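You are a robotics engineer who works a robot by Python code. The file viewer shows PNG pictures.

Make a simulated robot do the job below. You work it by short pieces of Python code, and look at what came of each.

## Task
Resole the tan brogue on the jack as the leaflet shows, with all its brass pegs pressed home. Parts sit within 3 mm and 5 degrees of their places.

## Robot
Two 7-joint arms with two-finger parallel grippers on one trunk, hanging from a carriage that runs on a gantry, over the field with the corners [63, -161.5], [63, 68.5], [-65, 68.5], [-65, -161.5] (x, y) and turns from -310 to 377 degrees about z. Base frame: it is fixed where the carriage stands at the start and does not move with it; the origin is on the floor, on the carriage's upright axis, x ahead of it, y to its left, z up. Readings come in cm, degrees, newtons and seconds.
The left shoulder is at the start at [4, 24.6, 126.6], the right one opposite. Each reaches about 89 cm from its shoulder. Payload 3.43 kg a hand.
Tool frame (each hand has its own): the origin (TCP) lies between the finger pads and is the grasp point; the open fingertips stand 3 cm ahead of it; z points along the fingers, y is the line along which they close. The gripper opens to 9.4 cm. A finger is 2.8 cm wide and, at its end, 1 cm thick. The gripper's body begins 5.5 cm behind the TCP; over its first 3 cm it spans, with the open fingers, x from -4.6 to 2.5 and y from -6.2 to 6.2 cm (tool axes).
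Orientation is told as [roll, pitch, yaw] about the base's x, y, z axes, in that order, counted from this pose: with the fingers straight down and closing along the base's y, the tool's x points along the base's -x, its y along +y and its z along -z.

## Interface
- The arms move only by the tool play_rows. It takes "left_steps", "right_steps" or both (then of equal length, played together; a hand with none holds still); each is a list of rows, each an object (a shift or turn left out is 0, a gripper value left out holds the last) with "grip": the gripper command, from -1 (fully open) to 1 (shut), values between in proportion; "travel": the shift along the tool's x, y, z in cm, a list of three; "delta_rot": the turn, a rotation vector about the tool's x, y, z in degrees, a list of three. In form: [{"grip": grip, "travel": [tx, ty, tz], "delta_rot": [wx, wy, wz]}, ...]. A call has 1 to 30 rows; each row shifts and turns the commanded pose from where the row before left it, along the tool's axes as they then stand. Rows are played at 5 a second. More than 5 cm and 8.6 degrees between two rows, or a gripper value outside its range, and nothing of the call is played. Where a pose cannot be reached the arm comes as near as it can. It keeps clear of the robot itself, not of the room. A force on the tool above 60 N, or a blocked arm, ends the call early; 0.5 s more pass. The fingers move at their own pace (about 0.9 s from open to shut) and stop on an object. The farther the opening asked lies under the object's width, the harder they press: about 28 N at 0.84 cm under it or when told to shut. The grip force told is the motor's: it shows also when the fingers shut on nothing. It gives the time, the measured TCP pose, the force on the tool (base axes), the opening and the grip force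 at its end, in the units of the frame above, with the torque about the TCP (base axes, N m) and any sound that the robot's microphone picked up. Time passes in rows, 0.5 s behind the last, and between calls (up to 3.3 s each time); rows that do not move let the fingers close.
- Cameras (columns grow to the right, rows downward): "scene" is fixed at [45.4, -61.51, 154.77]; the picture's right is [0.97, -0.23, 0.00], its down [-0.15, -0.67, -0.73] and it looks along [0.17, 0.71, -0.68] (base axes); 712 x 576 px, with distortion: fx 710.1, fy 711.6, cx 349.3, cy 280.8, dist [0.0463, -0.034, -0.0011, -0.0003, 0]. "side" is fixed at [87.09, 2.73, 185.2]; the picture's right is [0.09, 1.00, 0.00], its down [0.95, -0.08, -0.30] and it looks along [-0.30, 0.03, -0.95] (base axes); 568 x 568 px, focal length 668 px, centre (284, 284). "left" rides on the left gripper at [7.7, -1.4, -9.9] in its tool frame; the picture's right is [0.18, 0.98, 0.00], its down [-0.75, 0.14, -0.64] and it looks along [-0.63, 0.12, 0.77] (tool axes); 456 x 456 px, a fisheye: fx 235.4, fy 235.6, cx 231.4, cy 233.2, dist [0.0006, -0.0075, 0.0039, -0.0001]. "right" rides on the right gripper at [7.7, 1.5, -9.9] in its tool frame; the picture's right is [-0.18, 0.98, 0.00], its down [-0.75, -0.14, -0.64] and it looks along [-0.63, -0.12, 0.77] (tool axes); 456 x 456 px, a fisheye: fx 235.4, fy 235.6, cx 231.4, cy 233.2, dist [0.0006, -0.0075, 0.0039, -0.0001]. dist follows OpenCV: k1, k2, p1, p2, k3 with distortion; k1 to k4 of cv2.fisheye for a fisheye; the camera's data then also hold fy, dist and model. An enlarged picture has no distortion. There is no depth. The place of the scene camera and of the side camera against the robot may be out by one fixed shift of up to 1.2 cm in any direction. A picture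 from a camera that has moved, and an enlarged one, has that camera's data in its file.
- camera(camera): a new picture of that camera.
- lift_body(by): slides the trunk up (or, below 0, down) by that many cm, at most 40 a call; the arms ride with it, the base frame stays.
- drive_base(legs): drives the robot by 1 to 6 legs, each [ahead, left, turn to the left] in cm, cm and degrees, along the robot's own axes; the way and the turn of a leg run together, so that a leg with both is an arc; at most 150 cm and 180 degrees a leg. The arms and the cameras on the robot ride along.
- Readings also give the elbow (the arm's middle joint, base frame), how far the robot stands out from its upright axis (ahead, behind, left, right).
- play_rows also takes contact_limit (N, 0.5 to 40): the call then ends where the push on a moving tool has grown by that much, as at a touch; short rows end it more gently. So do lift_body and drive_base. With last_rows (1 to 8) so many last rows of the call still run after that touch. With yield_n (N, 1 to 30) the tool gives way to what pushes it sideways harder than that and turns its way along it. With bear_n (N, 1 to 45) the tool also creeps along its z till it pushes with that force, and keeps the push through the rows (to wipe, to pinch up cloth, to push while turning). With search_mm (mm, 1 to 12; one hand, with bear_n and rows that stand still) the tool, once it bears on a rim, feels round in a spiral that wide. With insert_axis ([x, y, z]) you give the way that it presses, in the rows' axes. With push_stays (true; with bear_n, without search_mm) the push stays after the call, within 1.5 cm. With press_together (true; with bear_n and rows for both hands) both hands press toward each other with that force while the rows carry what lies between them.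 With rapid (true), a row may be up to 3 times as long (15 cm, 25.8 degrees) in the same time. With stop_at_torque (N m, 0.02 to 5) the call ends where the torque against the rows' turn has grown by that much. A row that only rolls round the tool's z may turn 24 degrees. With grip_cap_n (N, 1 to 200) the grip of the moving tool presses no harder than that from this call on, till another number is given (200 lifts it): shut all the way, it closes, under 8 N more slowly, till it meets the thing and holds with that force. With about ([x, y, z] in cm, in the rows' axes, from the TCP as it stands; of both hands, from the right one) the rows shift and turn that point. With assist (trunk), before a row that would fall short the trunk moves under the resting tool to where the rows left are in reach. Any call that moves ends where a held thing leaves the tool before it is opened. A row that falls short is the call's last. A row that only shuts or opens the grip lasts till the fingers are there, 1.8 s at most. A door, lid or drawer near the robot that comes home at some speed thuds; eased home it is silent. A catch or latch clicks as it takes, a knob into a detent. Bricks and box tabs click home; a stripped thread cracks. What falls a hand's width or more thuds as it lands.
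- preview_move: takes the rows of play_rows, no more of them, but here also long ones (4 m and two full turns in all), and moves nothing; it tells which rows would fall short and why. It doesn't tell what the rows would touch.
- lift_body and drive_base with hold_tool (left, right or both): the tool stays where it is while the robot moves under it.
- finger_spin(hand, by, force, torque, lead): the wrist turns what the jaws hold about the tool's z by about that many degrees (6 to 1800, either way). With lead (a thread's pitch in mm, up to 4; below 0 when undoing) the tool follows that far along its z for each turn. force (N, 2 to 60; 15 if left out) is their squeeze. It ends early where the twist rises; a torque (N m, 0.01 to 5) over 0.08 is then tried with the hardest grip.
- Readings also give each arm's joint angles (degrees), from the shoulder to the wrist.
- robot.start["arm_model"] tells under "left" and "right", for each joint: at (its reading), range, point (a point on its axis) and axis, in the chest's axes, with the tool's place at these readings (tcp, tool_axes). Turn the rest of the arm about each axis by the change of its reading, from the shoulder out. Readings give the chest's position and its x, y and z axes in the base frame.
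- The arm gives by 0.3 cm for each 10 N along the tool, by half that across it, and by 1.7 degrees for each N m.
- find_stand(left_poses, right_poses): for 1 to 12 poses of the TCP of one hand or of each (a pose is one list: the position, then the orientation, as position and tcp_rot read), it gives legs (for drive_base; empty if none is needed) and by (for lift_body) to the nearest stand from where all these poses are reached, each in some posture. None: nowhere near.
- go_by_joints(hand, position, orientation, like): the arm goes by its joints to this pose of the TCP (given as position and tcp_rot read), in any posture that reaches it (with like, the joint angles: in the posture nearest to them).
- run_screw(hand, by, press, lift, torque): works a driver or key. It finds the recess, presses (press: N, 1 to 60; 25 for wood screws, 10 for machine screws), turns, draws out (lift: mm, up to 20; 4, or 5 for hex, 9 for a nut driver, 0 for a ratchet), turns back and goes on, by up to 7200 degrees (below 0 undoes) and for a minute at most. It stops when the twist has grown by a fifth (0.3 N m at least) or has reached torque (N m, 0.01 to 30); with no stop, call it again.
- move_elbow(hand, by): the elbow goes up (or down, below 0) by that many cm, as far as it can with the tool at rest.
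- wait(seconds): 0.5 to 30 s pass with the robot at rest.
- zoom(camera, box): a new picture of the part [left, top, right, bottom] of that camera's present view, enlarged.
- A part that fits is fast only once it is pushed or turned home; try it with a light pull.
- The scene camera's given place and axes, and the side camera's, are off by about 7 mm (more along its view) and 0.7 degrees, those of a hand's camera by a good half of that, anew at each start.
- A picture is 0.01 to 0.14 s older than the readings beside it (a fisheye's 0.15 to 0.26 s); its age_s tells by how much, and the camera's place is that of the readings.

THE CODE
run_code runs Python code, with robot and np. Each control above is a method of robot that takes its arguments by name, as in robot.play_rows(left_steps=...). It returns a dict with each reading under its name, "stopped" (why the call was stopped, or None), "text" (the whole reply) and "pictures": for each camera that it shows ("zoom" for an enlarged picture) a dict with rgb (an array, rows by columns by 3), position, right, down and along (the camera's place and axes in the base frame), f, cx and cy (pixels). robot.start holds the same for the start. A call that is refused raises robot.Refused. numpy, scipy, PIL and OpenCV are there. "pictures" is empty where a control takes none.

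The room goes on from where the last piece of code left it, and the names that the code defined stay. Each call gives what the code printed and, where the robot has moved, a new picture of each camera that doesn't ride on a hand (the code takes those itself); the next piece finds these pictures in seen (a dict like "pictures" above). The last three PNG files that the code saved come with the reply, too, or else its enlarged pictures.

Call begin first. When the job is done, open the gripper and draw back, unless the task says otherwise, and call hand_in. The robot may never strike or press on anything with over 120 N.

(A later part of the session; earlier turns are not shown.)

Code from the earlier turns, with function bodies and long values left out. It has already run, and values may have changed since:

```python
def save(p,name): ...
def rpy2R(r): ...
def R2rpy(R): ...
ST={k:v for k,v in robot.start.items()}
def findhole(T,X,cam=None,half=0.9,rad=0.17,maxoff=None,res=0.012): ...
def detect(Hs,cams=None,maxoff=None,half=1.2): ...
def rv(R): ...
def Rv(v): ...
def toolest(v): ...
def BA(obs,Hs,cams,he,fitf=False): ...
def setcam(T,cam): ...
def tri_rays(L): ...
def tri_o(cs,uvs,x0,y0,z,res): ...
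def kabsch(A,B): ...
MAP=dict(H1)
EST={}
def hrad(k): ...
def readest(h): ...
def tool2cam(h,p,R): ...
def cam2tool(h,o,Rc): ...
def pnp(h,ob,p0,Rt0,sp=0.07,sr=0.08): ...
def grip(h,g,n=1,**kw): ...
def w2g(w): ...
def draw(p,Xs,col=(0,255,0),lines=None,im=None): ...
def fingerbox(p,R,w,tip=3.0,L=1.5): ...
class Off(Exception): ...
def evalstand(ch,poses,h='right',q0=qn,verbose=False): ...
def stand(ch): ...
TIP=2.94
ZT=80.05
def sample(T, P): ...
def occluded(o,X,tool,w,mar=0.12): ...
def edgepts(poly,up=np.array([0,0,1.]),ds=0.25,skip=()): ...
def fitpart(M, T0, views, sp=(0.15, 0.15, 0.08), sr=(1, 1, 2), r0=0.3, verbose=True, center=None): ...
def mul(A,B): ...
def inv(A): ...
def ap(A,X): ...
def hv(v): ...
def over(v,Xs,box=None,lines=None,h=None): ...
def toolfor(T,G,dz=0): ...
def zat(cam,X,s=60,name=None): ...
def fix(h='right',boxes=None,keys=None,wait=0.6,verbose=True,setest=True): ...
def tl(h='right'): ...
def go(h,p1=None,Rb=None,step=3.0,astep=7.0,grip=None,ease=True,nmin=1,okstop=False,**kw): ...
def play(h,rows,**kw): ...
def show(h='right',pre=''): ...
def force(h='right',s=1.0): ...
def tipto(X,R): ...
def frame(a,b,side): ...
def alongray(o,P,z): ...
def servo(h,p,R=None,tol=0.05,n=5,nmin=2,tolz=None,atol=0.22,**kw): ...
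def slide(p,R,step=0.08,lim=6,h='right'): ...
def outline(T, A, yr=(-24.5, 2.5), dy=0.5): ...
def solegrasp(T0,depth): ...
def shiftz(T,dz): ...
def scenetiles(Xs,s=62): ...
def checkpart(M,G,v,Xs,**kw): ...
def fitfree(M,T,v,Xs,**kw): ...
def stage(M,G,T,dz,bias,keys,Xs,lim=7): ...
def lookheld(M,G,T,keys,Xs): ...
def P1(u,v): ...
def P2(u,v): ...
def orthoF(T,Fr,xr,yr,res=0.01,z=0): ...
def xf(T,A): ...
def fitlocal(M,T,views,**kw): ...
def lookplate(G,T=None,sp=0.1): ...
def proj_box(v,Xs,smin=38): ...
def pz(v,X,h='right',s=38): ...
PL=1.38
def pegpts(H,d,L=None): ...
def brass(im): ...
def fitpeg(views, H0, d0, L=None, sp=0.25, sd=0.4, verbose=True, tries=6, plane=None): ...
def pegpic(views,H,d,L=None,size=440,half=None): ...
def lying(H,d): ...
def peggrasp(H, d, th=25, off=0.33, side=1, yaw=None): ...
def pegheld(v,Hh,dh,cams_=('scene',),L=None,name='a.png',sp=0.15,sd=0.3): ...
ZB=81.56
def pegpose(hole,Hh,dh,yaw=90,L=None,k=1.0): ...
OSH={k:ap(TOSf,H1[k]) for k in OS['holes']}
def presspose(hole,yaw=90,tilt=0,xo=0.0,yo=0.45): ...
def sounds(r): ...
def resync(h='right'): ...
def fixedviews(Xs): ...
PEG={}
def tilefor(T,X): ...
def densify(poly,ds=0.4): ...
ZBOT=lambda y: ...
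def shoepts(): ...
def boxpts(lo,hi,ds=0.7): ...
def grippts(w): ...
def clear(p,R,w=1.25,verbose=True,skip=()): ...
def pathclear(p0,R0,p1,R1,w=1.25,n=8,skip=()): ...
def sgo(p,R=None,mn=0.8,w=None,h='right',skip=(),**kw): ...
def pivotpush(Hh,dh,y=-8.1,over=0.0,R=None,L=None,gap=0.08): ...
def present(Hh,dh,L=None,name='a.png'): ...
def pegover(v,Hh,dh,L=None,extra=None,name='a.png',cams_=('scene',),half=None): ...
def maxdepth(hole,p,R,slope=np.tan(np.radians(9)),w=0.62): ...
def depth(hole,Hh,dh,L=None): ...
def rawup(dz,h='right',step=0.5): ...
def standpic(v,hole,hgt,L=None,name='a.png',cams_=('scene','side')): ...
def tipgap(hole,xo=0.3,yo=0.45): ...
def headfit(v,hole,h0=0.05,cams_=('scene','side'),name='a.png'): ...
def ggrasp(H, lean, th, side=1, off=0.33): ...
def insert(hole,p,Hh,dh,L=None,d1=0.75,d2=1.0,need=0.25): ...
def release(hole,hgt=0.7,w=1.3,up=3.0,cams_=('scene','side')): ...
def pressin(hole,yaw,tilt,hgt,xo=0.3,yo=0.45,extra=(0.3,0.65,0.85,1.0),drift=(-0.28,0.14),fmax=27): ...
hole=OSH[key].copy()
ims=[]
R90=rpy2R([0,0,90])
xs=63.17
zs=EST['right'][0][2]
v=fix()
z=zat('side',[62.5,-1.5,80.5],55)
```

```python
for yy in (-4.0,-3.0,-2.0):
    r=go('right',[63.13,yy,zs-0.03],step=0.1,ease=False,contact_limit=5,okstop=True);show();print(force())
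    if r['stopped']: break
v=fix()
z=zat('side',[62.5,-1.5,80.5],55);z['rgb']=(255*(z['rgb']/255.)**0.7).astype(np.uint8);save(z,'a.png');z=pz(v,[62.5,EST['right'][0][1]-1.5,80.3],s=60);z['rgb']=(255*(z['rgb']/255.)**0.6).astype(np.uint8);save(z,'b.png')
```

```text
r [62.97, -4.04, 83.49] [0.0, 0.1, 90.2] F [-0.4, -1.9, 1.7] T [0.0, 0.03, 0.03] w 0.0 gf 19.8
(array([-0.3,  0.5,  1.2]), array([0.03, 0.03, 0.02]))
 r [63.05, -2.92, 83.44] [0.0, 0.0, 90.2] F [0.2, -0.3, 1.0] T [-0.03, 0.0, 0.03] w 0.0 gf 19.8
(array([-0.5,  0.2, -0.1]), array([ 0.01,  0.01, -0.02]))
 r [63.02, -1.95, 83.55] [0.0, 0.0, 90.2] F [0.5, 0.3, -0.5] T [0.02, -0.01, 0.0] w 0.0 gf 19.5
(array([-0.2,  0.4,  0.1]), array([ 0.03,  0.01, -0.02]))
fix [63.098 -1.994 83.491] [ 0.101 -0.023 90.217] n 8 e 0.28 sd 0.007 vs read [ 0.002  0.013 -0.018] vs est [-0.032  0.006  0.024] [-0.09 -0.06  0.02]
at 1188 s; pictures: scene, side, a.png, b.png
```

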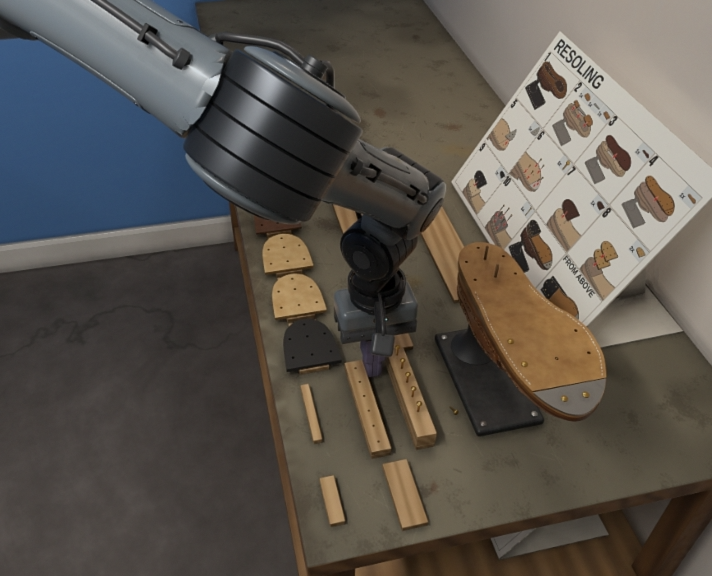

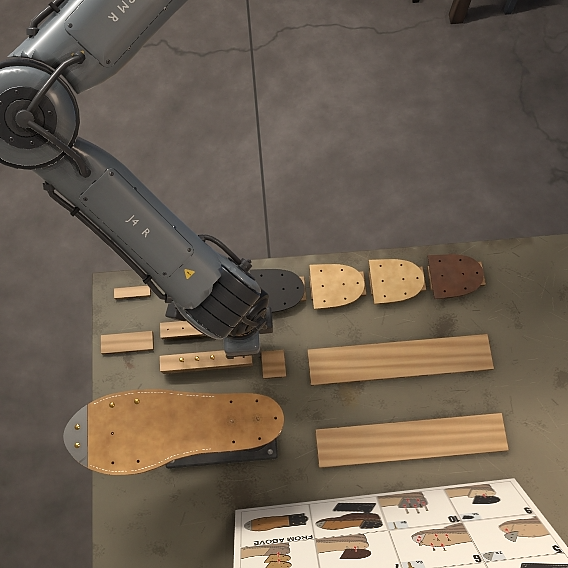

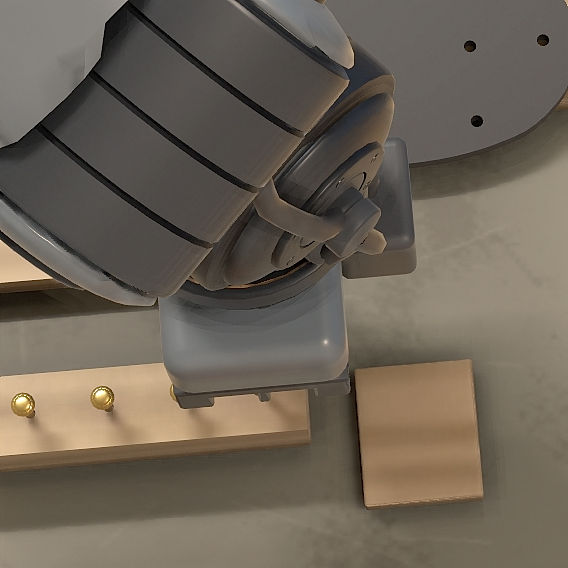

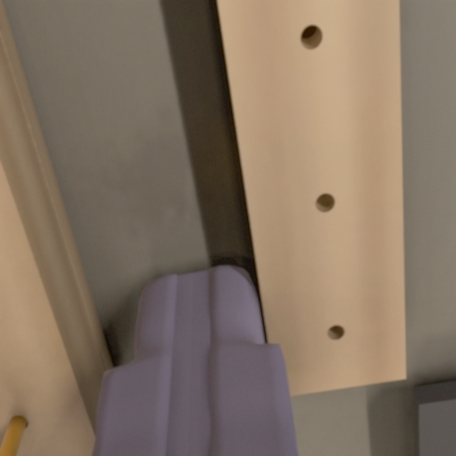

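```python
r=go('right',[63.13,0.55,zs-0.03],step=0.12,ease=False,contact_limit=5,okstop=True);show()
if not r['stopped']:
    r=go('right',[62.7,1.8,zs-0.03],step=0.12,ease=False,contact_limit=5,okstop=True);show()
go('right',EST['right'][0]+[0,-0.25,0],step=0.1);go('right',EST['right'][0]+[0,0,2],step=0.3);sgo([62.7,9,90],mn=0.3);v=fix()
X=np.array([62.3,2.5,80.4]);z=pz(v,X,s=50);save(z,'b.png');zat('scene',X,50,'a.png')
```

```text
r [62.93, 0.61, 83.52] [0.0, 0.0, 90.2] F [0.8, 0.7, 0.1] T [0.03, -0.03, 0.01] w 0.0 gf 19.7
 r [62.55, 1.89, 83.54] [0.0, 0.0, 90.2] F [0.1, 0.1, -0.1] T [-0.01, 0.02, -0.03] w 0.0 gf 18.7
fix [62.437  9.121 89.798] [ 0.116  0.006 90.224] n 18 e 0.46 sd 0.01 vs read [-0.096 -0.014  0.007] vs est [-0.263  0.121 -0.202] [-0.03  0.01  0.01]
at 1202 s; pictures: scene, side, b.png, a.png
```

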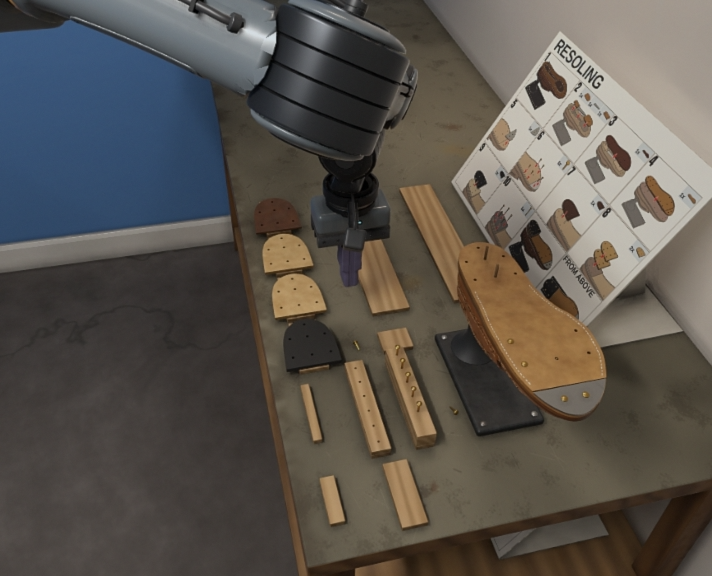

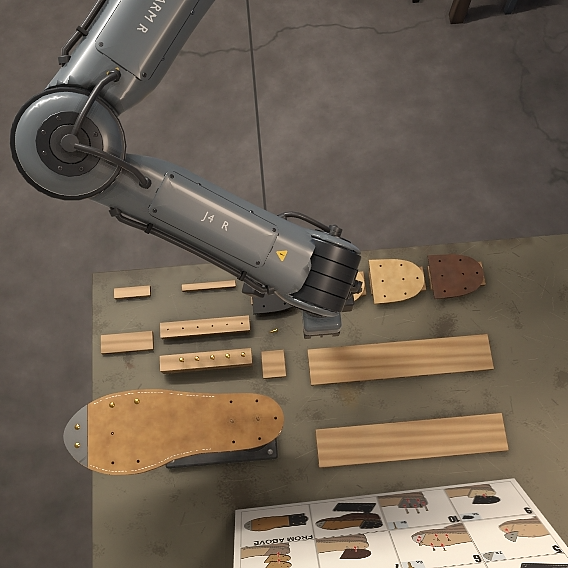

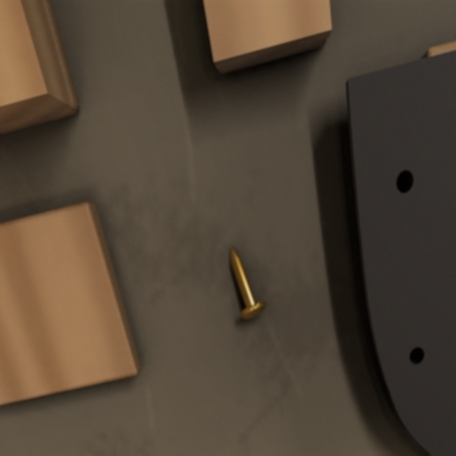

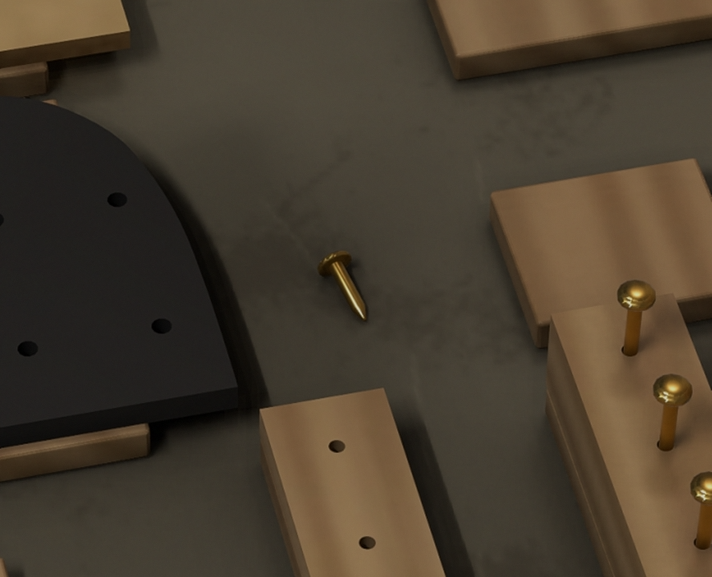

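```python
H0=np.array([61.9,3.3,80.4]);d0=np.array([0.1,-0.97,-0.2])
vs=[pz(v,H0+d0*0.7),zat('scene',H0,50),zat('side',H0,45)]
H,d=fitpeg(vs,H0,d0,plane=lying,sp=0.3);save(pegpic(vs,H,d),'a.png');PEG['P2']=(H,d)
pg,Rg=peggrasp(H,d,th=27,off=0.28);print(pg,R2rpy(Rg));clear(pg,Rg)
for ch in (ST['chest position'],[22,36,136],[20,42,136],[20,30,136]):
    evalstand(ch,[(pg,Rg)],q0=[90,40,-110,80,-60,0,-120],verbose=True)
```

```text
peg H [62.045  3.249 80.402] d [ 0.213 -0.958 -0.194] tip [62.34   1.928 80.134] score 0.42 moved [ 0.145 -0.051  0.002]
[61.965  3.608 83.305] [  0.    -27.    -77.433]
   [('finger-lifts', 0.24), ('finger-r_tp', 1.37), ('finger-blk', 1.77), ('finger-blk2', 2.67)]
   [61.965  3.608 83.305] [  0. -27. -77.] [  77.   24. -130.   96.  -72.  -29. -112.] 0.0 12
   [61.965  3.608 83.305] [  0. -27. -77.] [  75.   33. -125.   94.  -70.  -32. -124.] 0.0 14
   [61.965  3.608 83.305] [  0. -27. -77.] [  73.   42. -121.   90.  -66.  -34. -138.] 0.0 18
   [61.965  3.608 83.305] [  0. -27. -77.] [  77.   22. -128.   89.  -71.  -26. -118.] 0.0 13
at 1202 s; pictures: a.png
```

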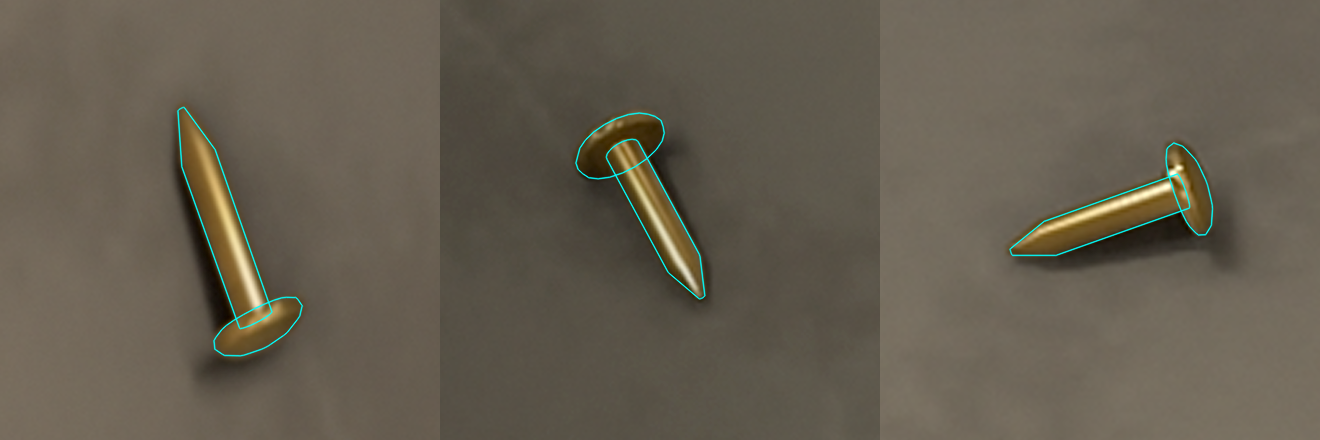

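```python
tip=H+d*PL;lean=96;th=27;u=np.array([np.cos(np.radians(lean)),np.sin(np.radians(lean)),0]);Hn=tip+1.35*u
pg,Rg=ggrasp(Hn,lean,th,1,off=0.26);clear(pg,Rg,1.35)
grip('right',w2g(1.35))
sgo([63,9,96],[0,0,180]);sgo([62,6,91],Rg);print(ST['right_joint angles']);v=fix()
sgo(pg+[0,0.5,2.5],Rg,step=1);v=fix()
v=servo('right',pg+[0,0,1.0],Rg,tol=0.07,nmin=2,n=4,tolz=0.1,atol=0.4);show()
vs=[pz(v,H+d*0.7),zat('scene',H,50)];save(pegpic(vs,H,d,half=2.2,size=550),'a.png')
```

```text
[('finger-lifts', 0.43), ('finger-r_tp', 1.32), ('finger-blk', 1.91), ('finger-blk2', 2.47)]
[92.9, 17.1, -138.6, 107.6, -70.5, -13.6, -93.9]
fix [62.028  6.01  91.124] [  0.151 -27.096 -84.267] n 16 e 0.29 sd 0.01 vs read [ 0.03  -0.122  0.1  ] vs est [0.028 0.01  0.124] [-0.08 -0.14 -0.2 ]
fix [62.181  4.03  85.91 ] [  0.174 -27.084 -84.298] n 13 e 0.29 sd 0.007 vs read [-0.016 -0.011  0.059] vs est [ 0.019 -0.086  0.105] [-0.07 -0.16 -0.22]
servo 2 at [62.212  3.643 84.209] [  0.17 -27.09 -84.28] err [ 0.049  0.027 -0.096] [-0.07 -0.16 -0.2 ] cmd err [ 0.015  0.006 -0.035] n 12
 r [62.18, 3.66, 84.18] [0.2, -27.1, -84.3] F [0.0, -0.3, -0.2] T [-0.02, 0.0, 0.01] w 1.4 gf 0.1
at 1219 s; pictures: scene, side, a.png
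```

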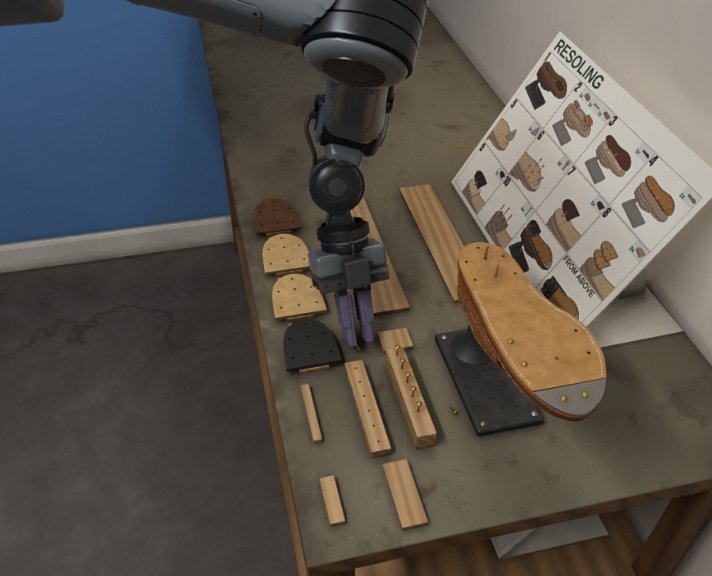

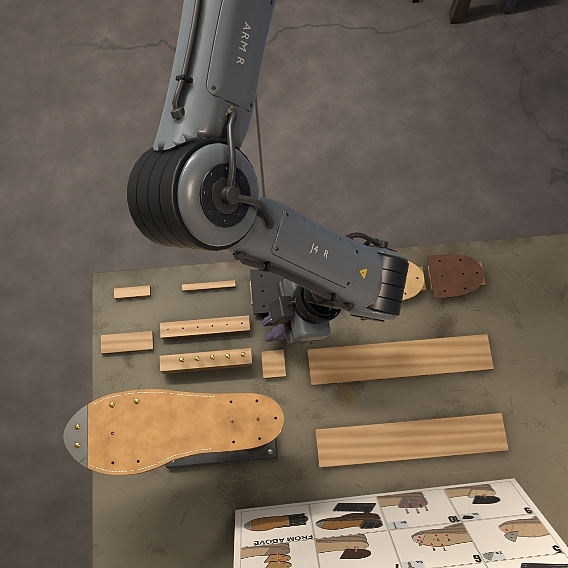

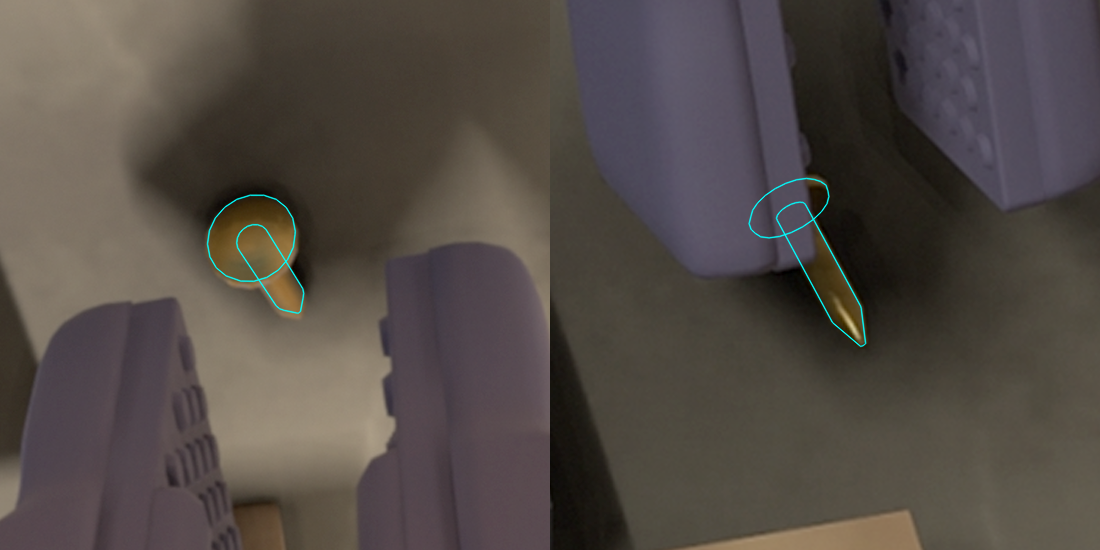

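```python
r,F=slide(pg+[0,0,-0.35],EST['right'][1],step=0.06,lim=2.5)
play('right',[{'grip':float(w2g(w))} for w in (1.0,1.0,1.0)])
v=fix(setest=False);vs=[pz(v,Hn)]
H2,d2=fitpeg(vs,Hn*[1,1,0]+[0,0,80.4],d,plane=lying,sp=0.2,verbose=False);hz=ap(inv(tl()),H2);print('in tool',hz,tl()[0].T@d2,'corner',ap(tl(),[1.4,0,TIP]))
save(pegpic(vs,H2,d2),'b.png')
if hz[2]<2.83 and hz[0]<1.15:
    grip('right',1,grip_cap_n=10);grip('right',1,n=4);show()
    go('right',EST['right'][0]+[0,0,1.0],step=0.25);show()
    sgo(pg+[0,1,4],mn=0.3,step=0.7);v=fix()
    Hh,dh=pegheld(v,hz*[1,0,1],tl()[0].T@d2,cams_=('scene',))
```

```text
STOPPED stopped in row 16 (right hand): the force on the tool changed by as much as was asked; the comm
slide: z left 0.34 F [-0.2 -0.1 -0.4] T [0.   0.01 0.  ]
fix [62.005  3.7   83.316] [ -0.357 -26.944 -84.009] n 12 e 0.36 sd 0.006 vs read [-0.045 -0.093 -0.018] vs est [-0.161  0.082  0.017] [0.1  0.49 0.03]
in tool [0.937 0.011 2.791] [-0.781  0.132  0.61 ] corner [61.995  3.614 80.061]
 r [62.03, 3.72, 83.41] [-0.4, -27.0, -84.0] F [0.6, -0.3, -0.1] T [-0.01, 0.02, -0.02] w 0.61 gf 9.5
 r [62.16, 3.55, 84.42] [-0.4, -27.0, -84.0] F [1.0, -0.6, 0.5] T [-0.03, 0.0, -0.03] w 0.61 gf 9.8
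fix [62.2    4.682 87.374] [ -0.343 -26.945 -84.016] n 13 e 0.30 sd 0.007 vs read [ 0.025 -0.038 -0.009] vs est [0.037 0.066 0.069] [0.1  0.47 0.03]
in hand: head [ 0.779 -0.006  2.691] dir [-0.745  0.234  0.625] pivot -50.0 side 13.5 tip world [62.684  2.889 84.317]
at 1232 s; pictures: scene, side, b.png, a.png
```

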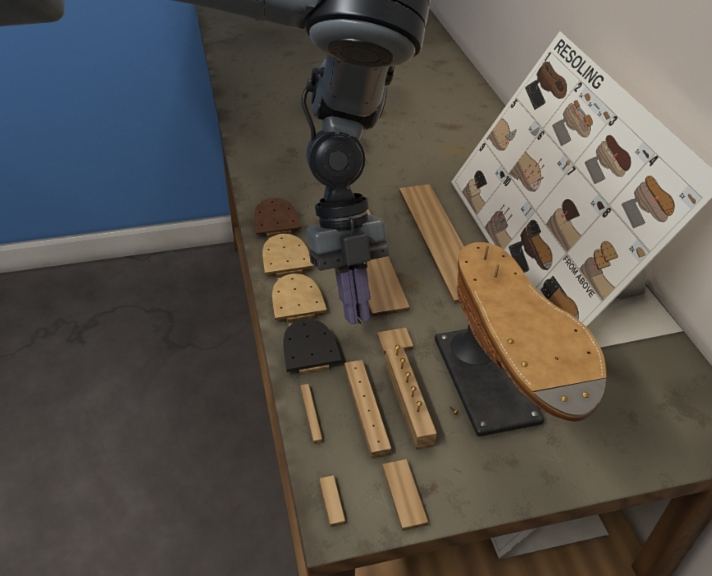

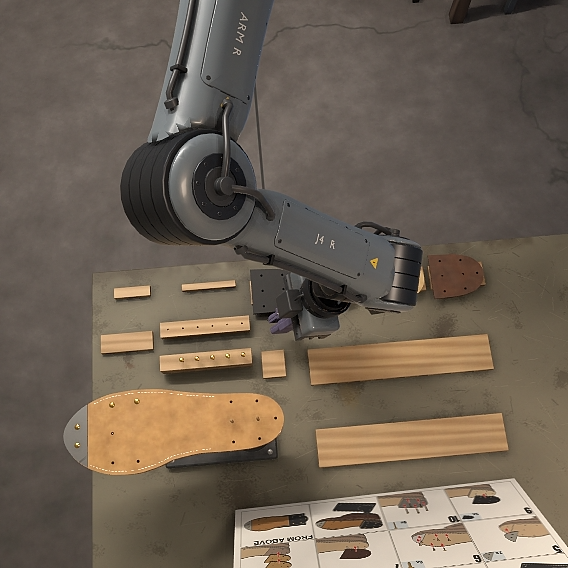

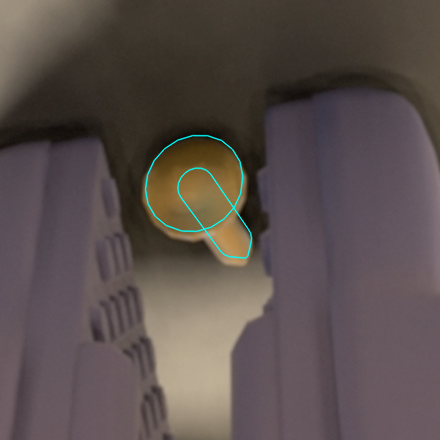

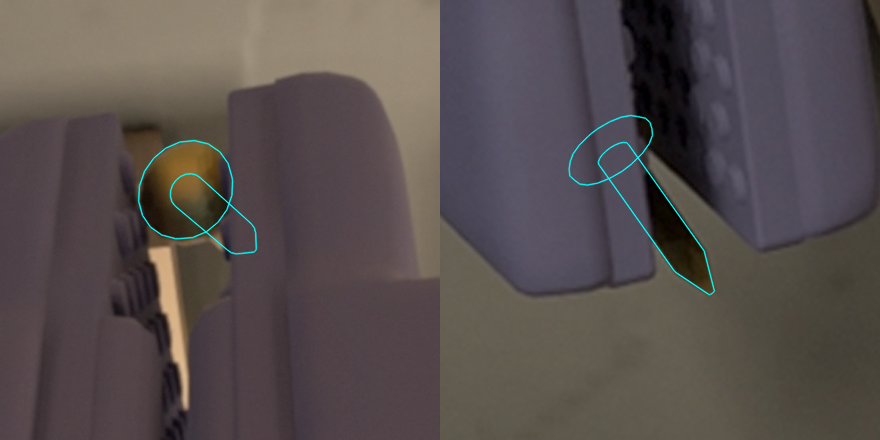

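```python
PEG.pop('P2')
sgo([63,8,94],[0,0,180]);sgo([61,0,95],[0,0,80])
Hh,dh=present(Hh,dh,name='b.png')
sgo([57,-8.1,89],[0,0,0])
v=pivotpush(Hh,dh,over=0.1)
go('right',EST['right'][0]+[-1.8,0,1],step=0.5);v=fix(verbose=False)
Hh,dh=present(Hh+[0.1,0,-0.04],np.array([0,0.1,1.]));show()
```

```text
in hand: head [0.764 0.007 2.699] dir [-0.758  0.246  0.605] pivot -51.4 side 14.2 tip world [60.27  -8.534 92.635]
servo 4 at [59.086 -8.169 84.583] [0.21 0.01 0.06] err [ 0.107 -0.069 -0.027] [0.21 0.01 0.06] cmd err [ 0.025 -0.016 -0.01 ] n 14
(array([-0.4, -0.3, -0.2]), array([ 0.02,  0.03, -0.01]))
head to wall 0.050260954399256264
 r [60.24, -8.03, 84.95] [0.3, 0.0, -0.1] F [-0.4, -0.3, -0.2] T [0.02, 0.03, -0.01] w 0.61 gf 9.7
in hand: head [0.852 0.006 2.675] dir [0.004 0.085 0.996] pivot 0.2 side 4.9 tip world [59.251 -9.231 92.392]
 r [60.09, -6.79, 95.63] [-32.5, 8.0, 12.6] F [0.3, 0.0, -0.4] T [0.01, 0.0, 0.02] w 0.61 gf 9.8
at 1270 s; pictures: scene, side, b.png, a.png
```

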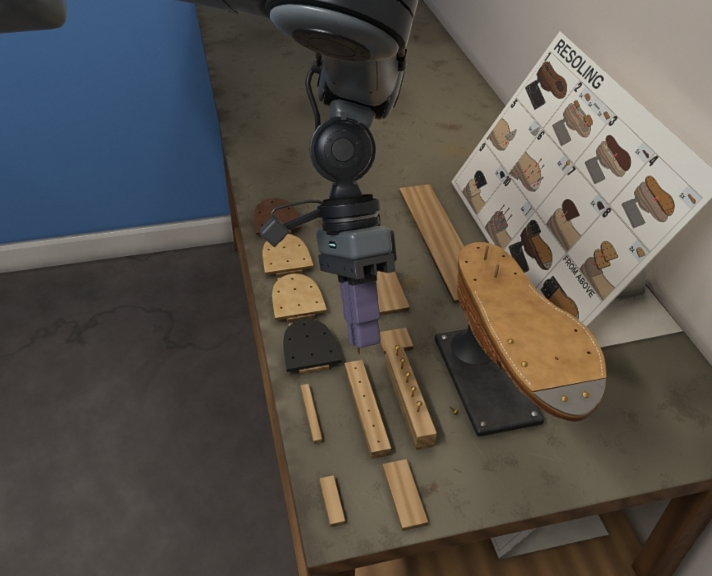

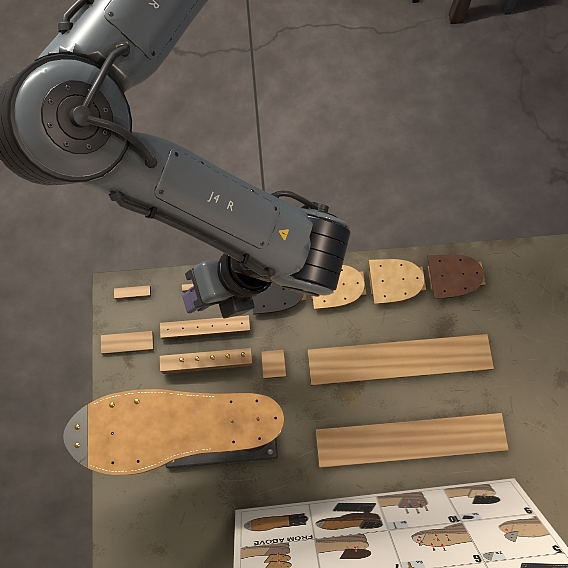

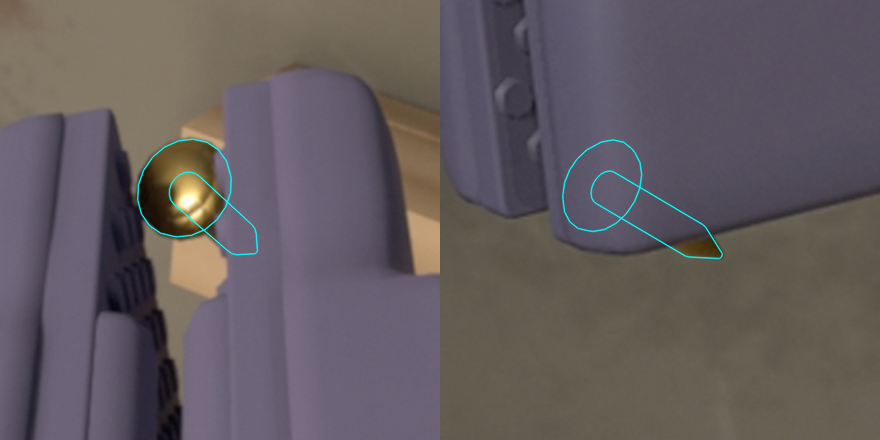

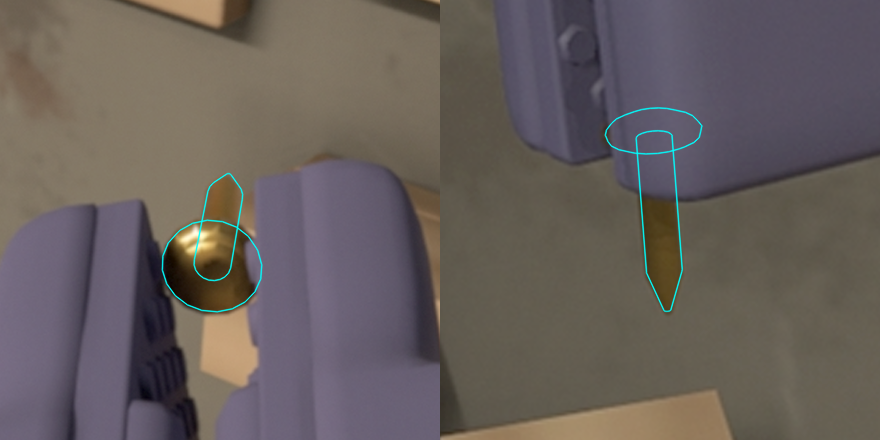

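```python
key='os5';hole=OSH[key].copy()
p,Rr=pegpose(hole,Hh,dh,yaw=90);print(maxdepth(hole,p,Rr,slope=0.04));evalstand(ST['chest position'],[(p,Rr)],q0=[100,55,-124,71,-70,7,17],verbose=True)
sgo([62,-10,106],[0,0,60]);sgo(p+[0,0,3],Rr)
v=fix();MAP.pop(key)
v=servo('right',p+[0,0,0.35],Rr,tol=0.045,nmin=3,n=7)
show()
vs=pegover(v,Hh,dh,extra=[hole])
```

```text
0.9211940846283255
   [ 81.34  -18.037 102.061] [-5. -0. 90.] [  97.   51. -120.   66.  -65.   12.   17.] 0.0 19
fix [ 81.269 -17.964 105.02 ] [-5.01  -0.453 89.84 ] n 17 e 0.20 sd 0.033 vs read [ 0.028  0.043 -0.025] vs est [-0.071  0.073 -0.041] [ 0.22 -0.11 -0.17]
servo 3 at [ 81.383 -18.044 102.404] [-4.92 -0.19 90.14] err [ 0.043 -0.007 -0.007] [-0.04 -0.02  0.13] cmd err [ 0.015  0.001 -0.002] n 16
 r [81.38, -18.1, 102.28] [-5.0, -0.1, 90.1] F [0.3, 0.1, 0.2] T [-0.01, -0.01, 0.02] w 0.61 gf 10.3
at 1281 s; pictures: scene, side, a.png
```

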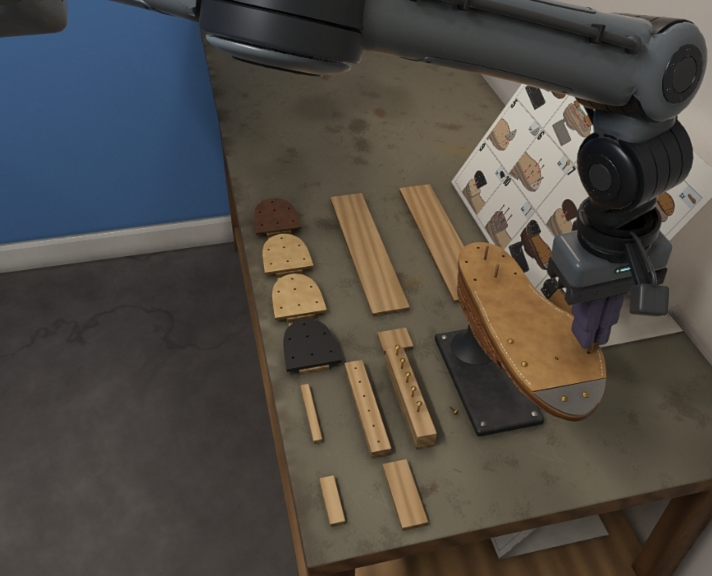

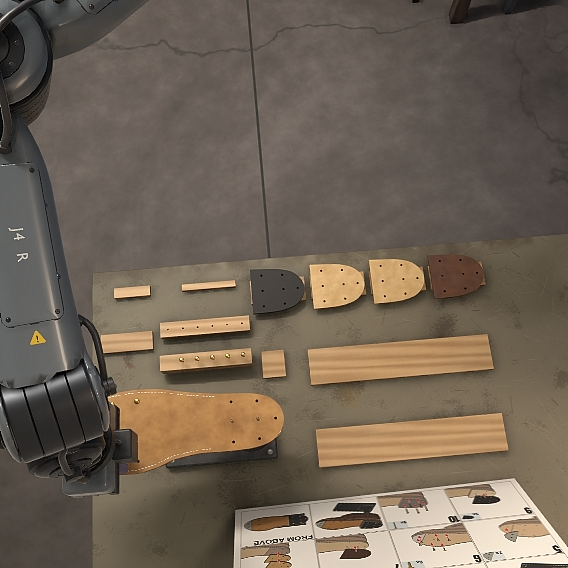

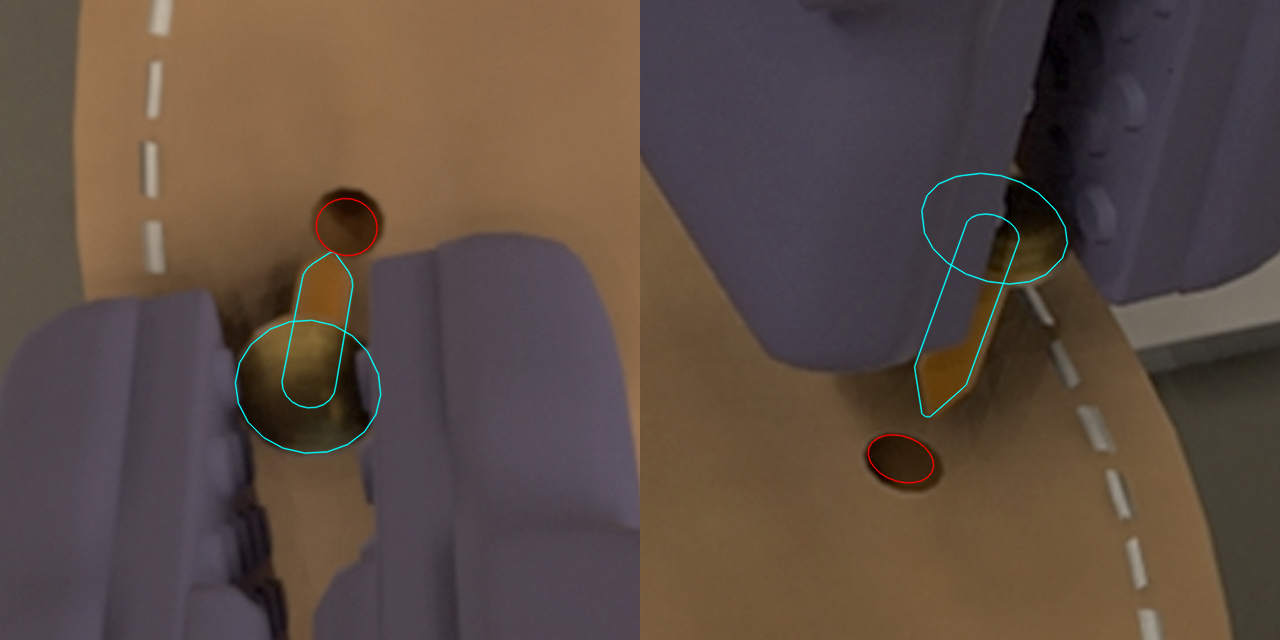

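```python
p=p+[-0.02,-0.02,0]
v,ok=insert(hole,p,Hh,dh)
vs=pegover(v,Hh,dh,extra=[hole],name='b.png')
if ok and depth(hole,Hh,dh)[0]>0.65 and ST['right_wrist_force'][2]<9: v,vs=release(hole,cams_=('scene',))
```

```text
STOPPED stopped in row 17 (right hand): the force on the tool changed by as much as was asked; the comm
slide: z left 0.33 F [-0.4 -0.4  0.4] T [-0.03  0.03  0.01]
depth (np.float64(0.37), array([0.02, 0.01]))
slide: z left 0.00 F [-1.   0.2  4.7] T [-0.03 -0.02  0.  ]
depth (np.float64(0.73), array([0.04, 0.07]))
 r [81.37, -18.04, 101.28] [-5.1, -0.2, 90.2] F [-1.0, 0.2, 4.7] T [-0.03, -0.02, 0.0] w 0.63 gf 10.1
[ 1.3 -1.2  2.2]
 r [81.22, -18.04, 101.24] [-4.7, -0.1, 90.2] F [-0.5, -0.2, 0.3] T [-0.02, 0.01, -0.01] w 1.31 gf 0.1
at 1294 s; pictures: scene, side, b.png, a.png
```

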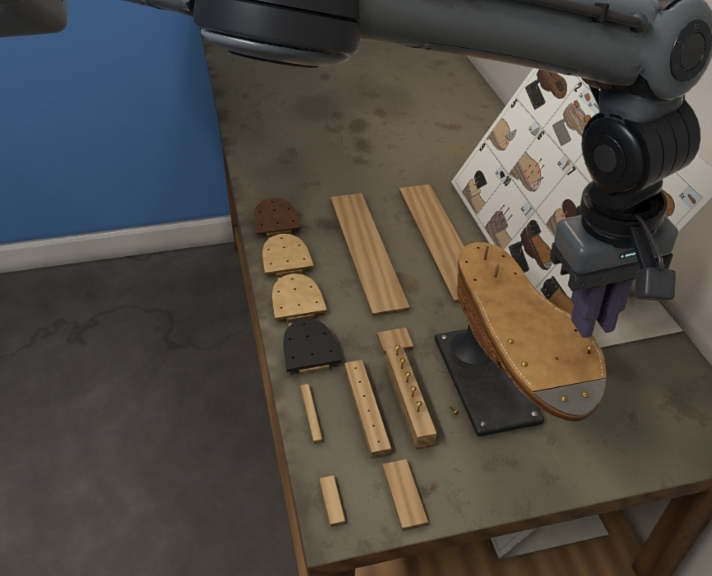

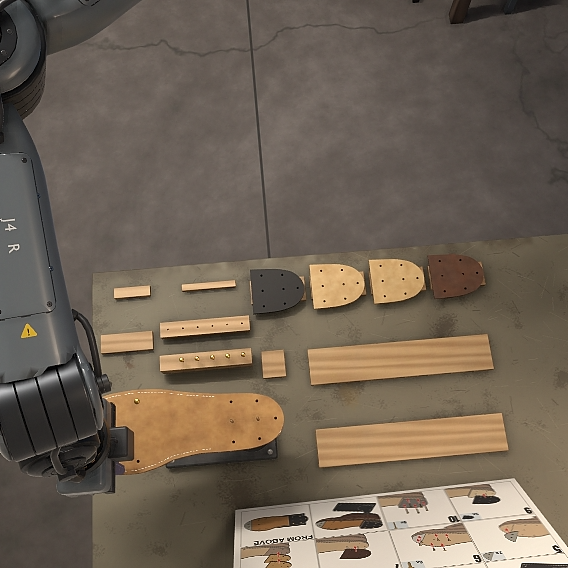

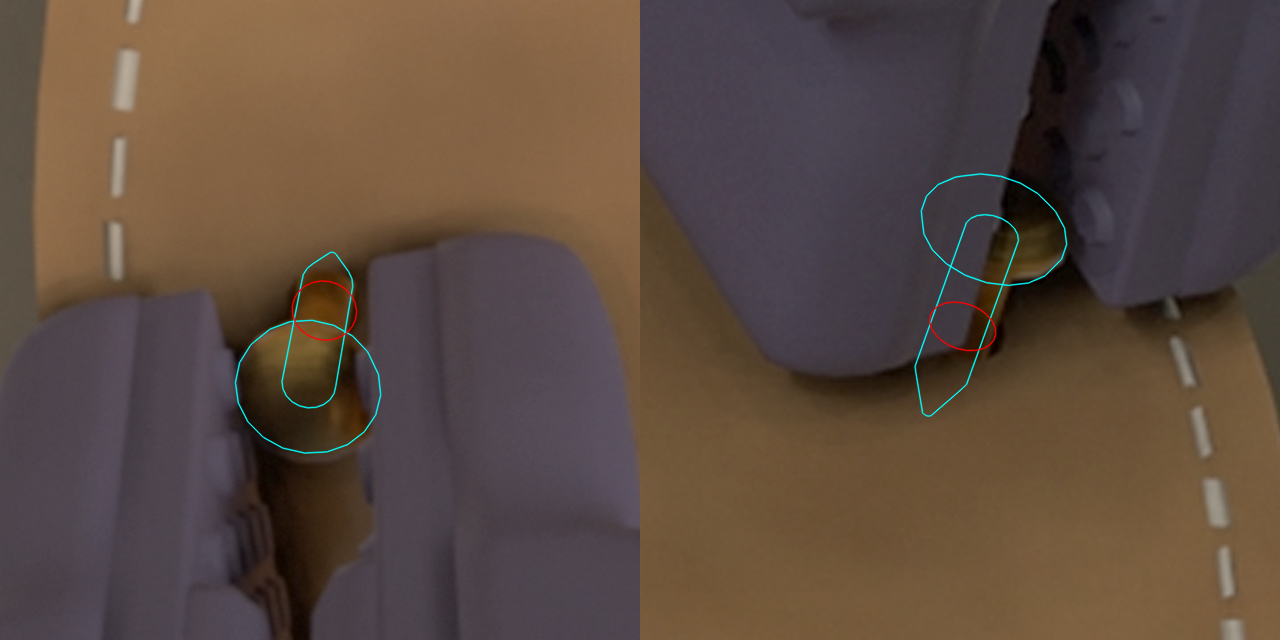

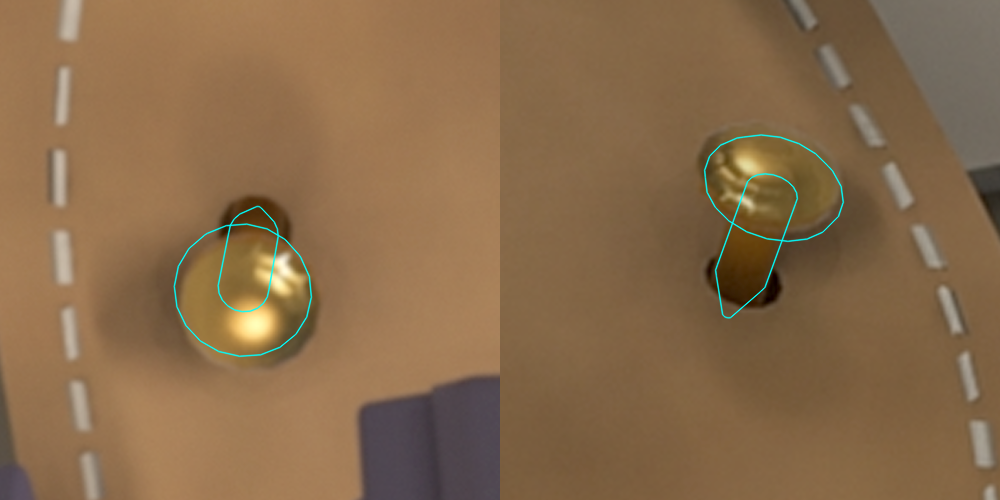

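```python
v=pressin(hole,90,2,0.85,drift=(-0.22,0.1))
vs=headfit(v,hole,cams_=('scene',),name='b.png')
sgo([66,-10,106],[0,0,90])
H,d=PEG['P4'];tip=H+d*PL
for lean in range(-160,-69,10):
    u=np.array([np.cos(np.radians(lean)),np.sin(np.radians(lean)),0]);Hn=tip+1.35*u
    lat=abs(np.cross(u,H-Hn)[2]);w=min(2*(lat+0.45),2.8)
    for side in (1,-1):
        best=(-9,)
        for th in range(30,72,4):
            pg,Rg=ggrasp(Hn,lean,th,side,off=0.0);c=clear(pg,Rg,w,verbose=False)
            if c>best[0]: best=(c,th)
        pg,Rg=ggrasp(Hn,lean,best[1],side,off=0.0);print(lean,side,'th',best[1],'w %.1f'%w,end='');clear(pg,Rg,w)
```

```text
servo 2 at [ 82.019 -18.632 102.278] [ 0.12 -1.89 90.08] err [0.006 0.049 0.017] [-0.11  0.12  0.08] cmd err [0.004 0.012 0.002] n 16
cmd -0.3 F [-0.2 -1.4 11.7] T [-0.05  0.   -0.04] gap 0.267 xy [ 0.07  -0.052]
cmd -0.65 F [-2.1  0.9 18.9] T [-0.03  0.16 -0.02] gap 0.138 xy [ 0.097 -0.06 ]
cmd -0.85 F [-0.9 -1.6 20.9] T [-0.09  0.09  0.02] gap 0.116 xy [ 0.073 -0.068]
cmd -1.0 F [-1.4 -1.9 22.8] T [-0.1   0.11 -0.01] gap 0.111 xy [ 0.078 -0.067]
-160 1 th 30 w 2.8   [('finger-lpegs', 0.19), ('finger-blk2', 0.24), ('finger-jack', 0.42), ('body-shoe', 1.21)]
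-160 -1 th 30 w 2.8   [('cam-shoe', 0.04), ('finger-lpegs', 0.19), ('finger-blk2', 0.24), ('finger-jack', 0.42)]
-150 1 th 30 w 2.8   [('finger-blk2', -0.02), ('finger-lpegs', -0.01), ('finger-jack', 0.27), ('body-shoe', 0.49)]
-150 -1 th 30 w 2.8   [('finger-blk2', -0.02), ('finger-lpegs', -0.01), ('cam-shoe', 0.12), ('finger-jack', 0.27)]
-140 1 th 30 w 2.8   [('finger-blk2', -0.18), ('finger-lpegs', -0.07), ('body-shoe', 0.07), ('finger-jack', 0.1)]
-140 -1 th 30 w 2.8   [('finger-blk2', -0.18), ('finger-lpegs', -0.07), ('body-shoe', 0.07), ('finger-jack', 0.1)]
-130 1 th 30 w 2.8   [('finger-blk2', -0.18), ('finger-jack', -0.08), ('finger-lpegs', 0.02), ('body-shoe', 0.07)]
-130 -1 th 30 w 2.8   [('finger-blk2', -0.18), ('finger-jack', -0.08), ('finger-lpegs', 0.02), ('body-shoe', 0.07)]
-120 1 th 30 w 2.8   [('finger-jack', -0.17), ('finger-blk2', -0.13), ('body-shoe', 0.05), ('finger-shoe', 0.17)]
-120 -1 th 30 w 2.8   [('finger-jack', -0.17), ('finger-blk2', -0.13), ('body-shoe', 0.05), ('cam-shoe', 0.11)]
-110 1 th 42 w 2.6   [('finger-jack', -0.12), ('finger-blk2', -0.08), ('body-shoe', 0.1), ('wrist-shoe', 0.31)]
-110 -1 th 42 w 2.6   [('finger-jack', -0.12), ('finger-blk2', -0.08), ('cam-shoe', 0.05), ('body-shoe', 0.1)]
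-100 1 th 50 w 2.2   [('finger-jack', -0.11), ('cam-table', 0.06), ('body-shoe', 0.11), ('wrist-shoe', 0.22)]
-100 -1 th 58 w 2.2   [('finger-jack', -0.1), ('cam-shoe', 0.05), ('finger-blk2', 0.26), ('wrist-shoe', 0.5)]
-90 1 th 30 w 1.8   [('finger-jack', -0.04), ('body-shoe', 0.03), ('finger-shoe', 0.08), ('wrist-shoe', 0.1)]
-90 -1 th 30 w 1.8   [('finger-jack', -0.04), ('cam-shoe', 0.02), ('body-shoe', 0.08), ('finger-shoe', 0.08)]
-80 1 th 30 w 1.3   [('finger-jack', -0.08), ('finger-shoe', 0.09), ('wrist-shoe', 0.1), ('cam-shoe', 0.11)]
-80 -1 th 30 w 1.3   [('finger-jack', -0.08), ('cam-shoe', 0.08), ('finger-shoe', 0.09), ('wrist-shoe', 0.12)]
-70 1 th 30 w 1.0   [('finger-jack', -0.13), ('body-shoe', 0.07), ('wrist-shoe', 0.09), ('finger-shoe', 0.09)]
-70 -1 th 30 w 1.0   [('finger-jack', -0.13), ('body-shoe', 0.02), ('cam-shoe', 0.03), ('finger-shoe', 0.09)]
at 1318 s; pictures: scene, side, b.png
```

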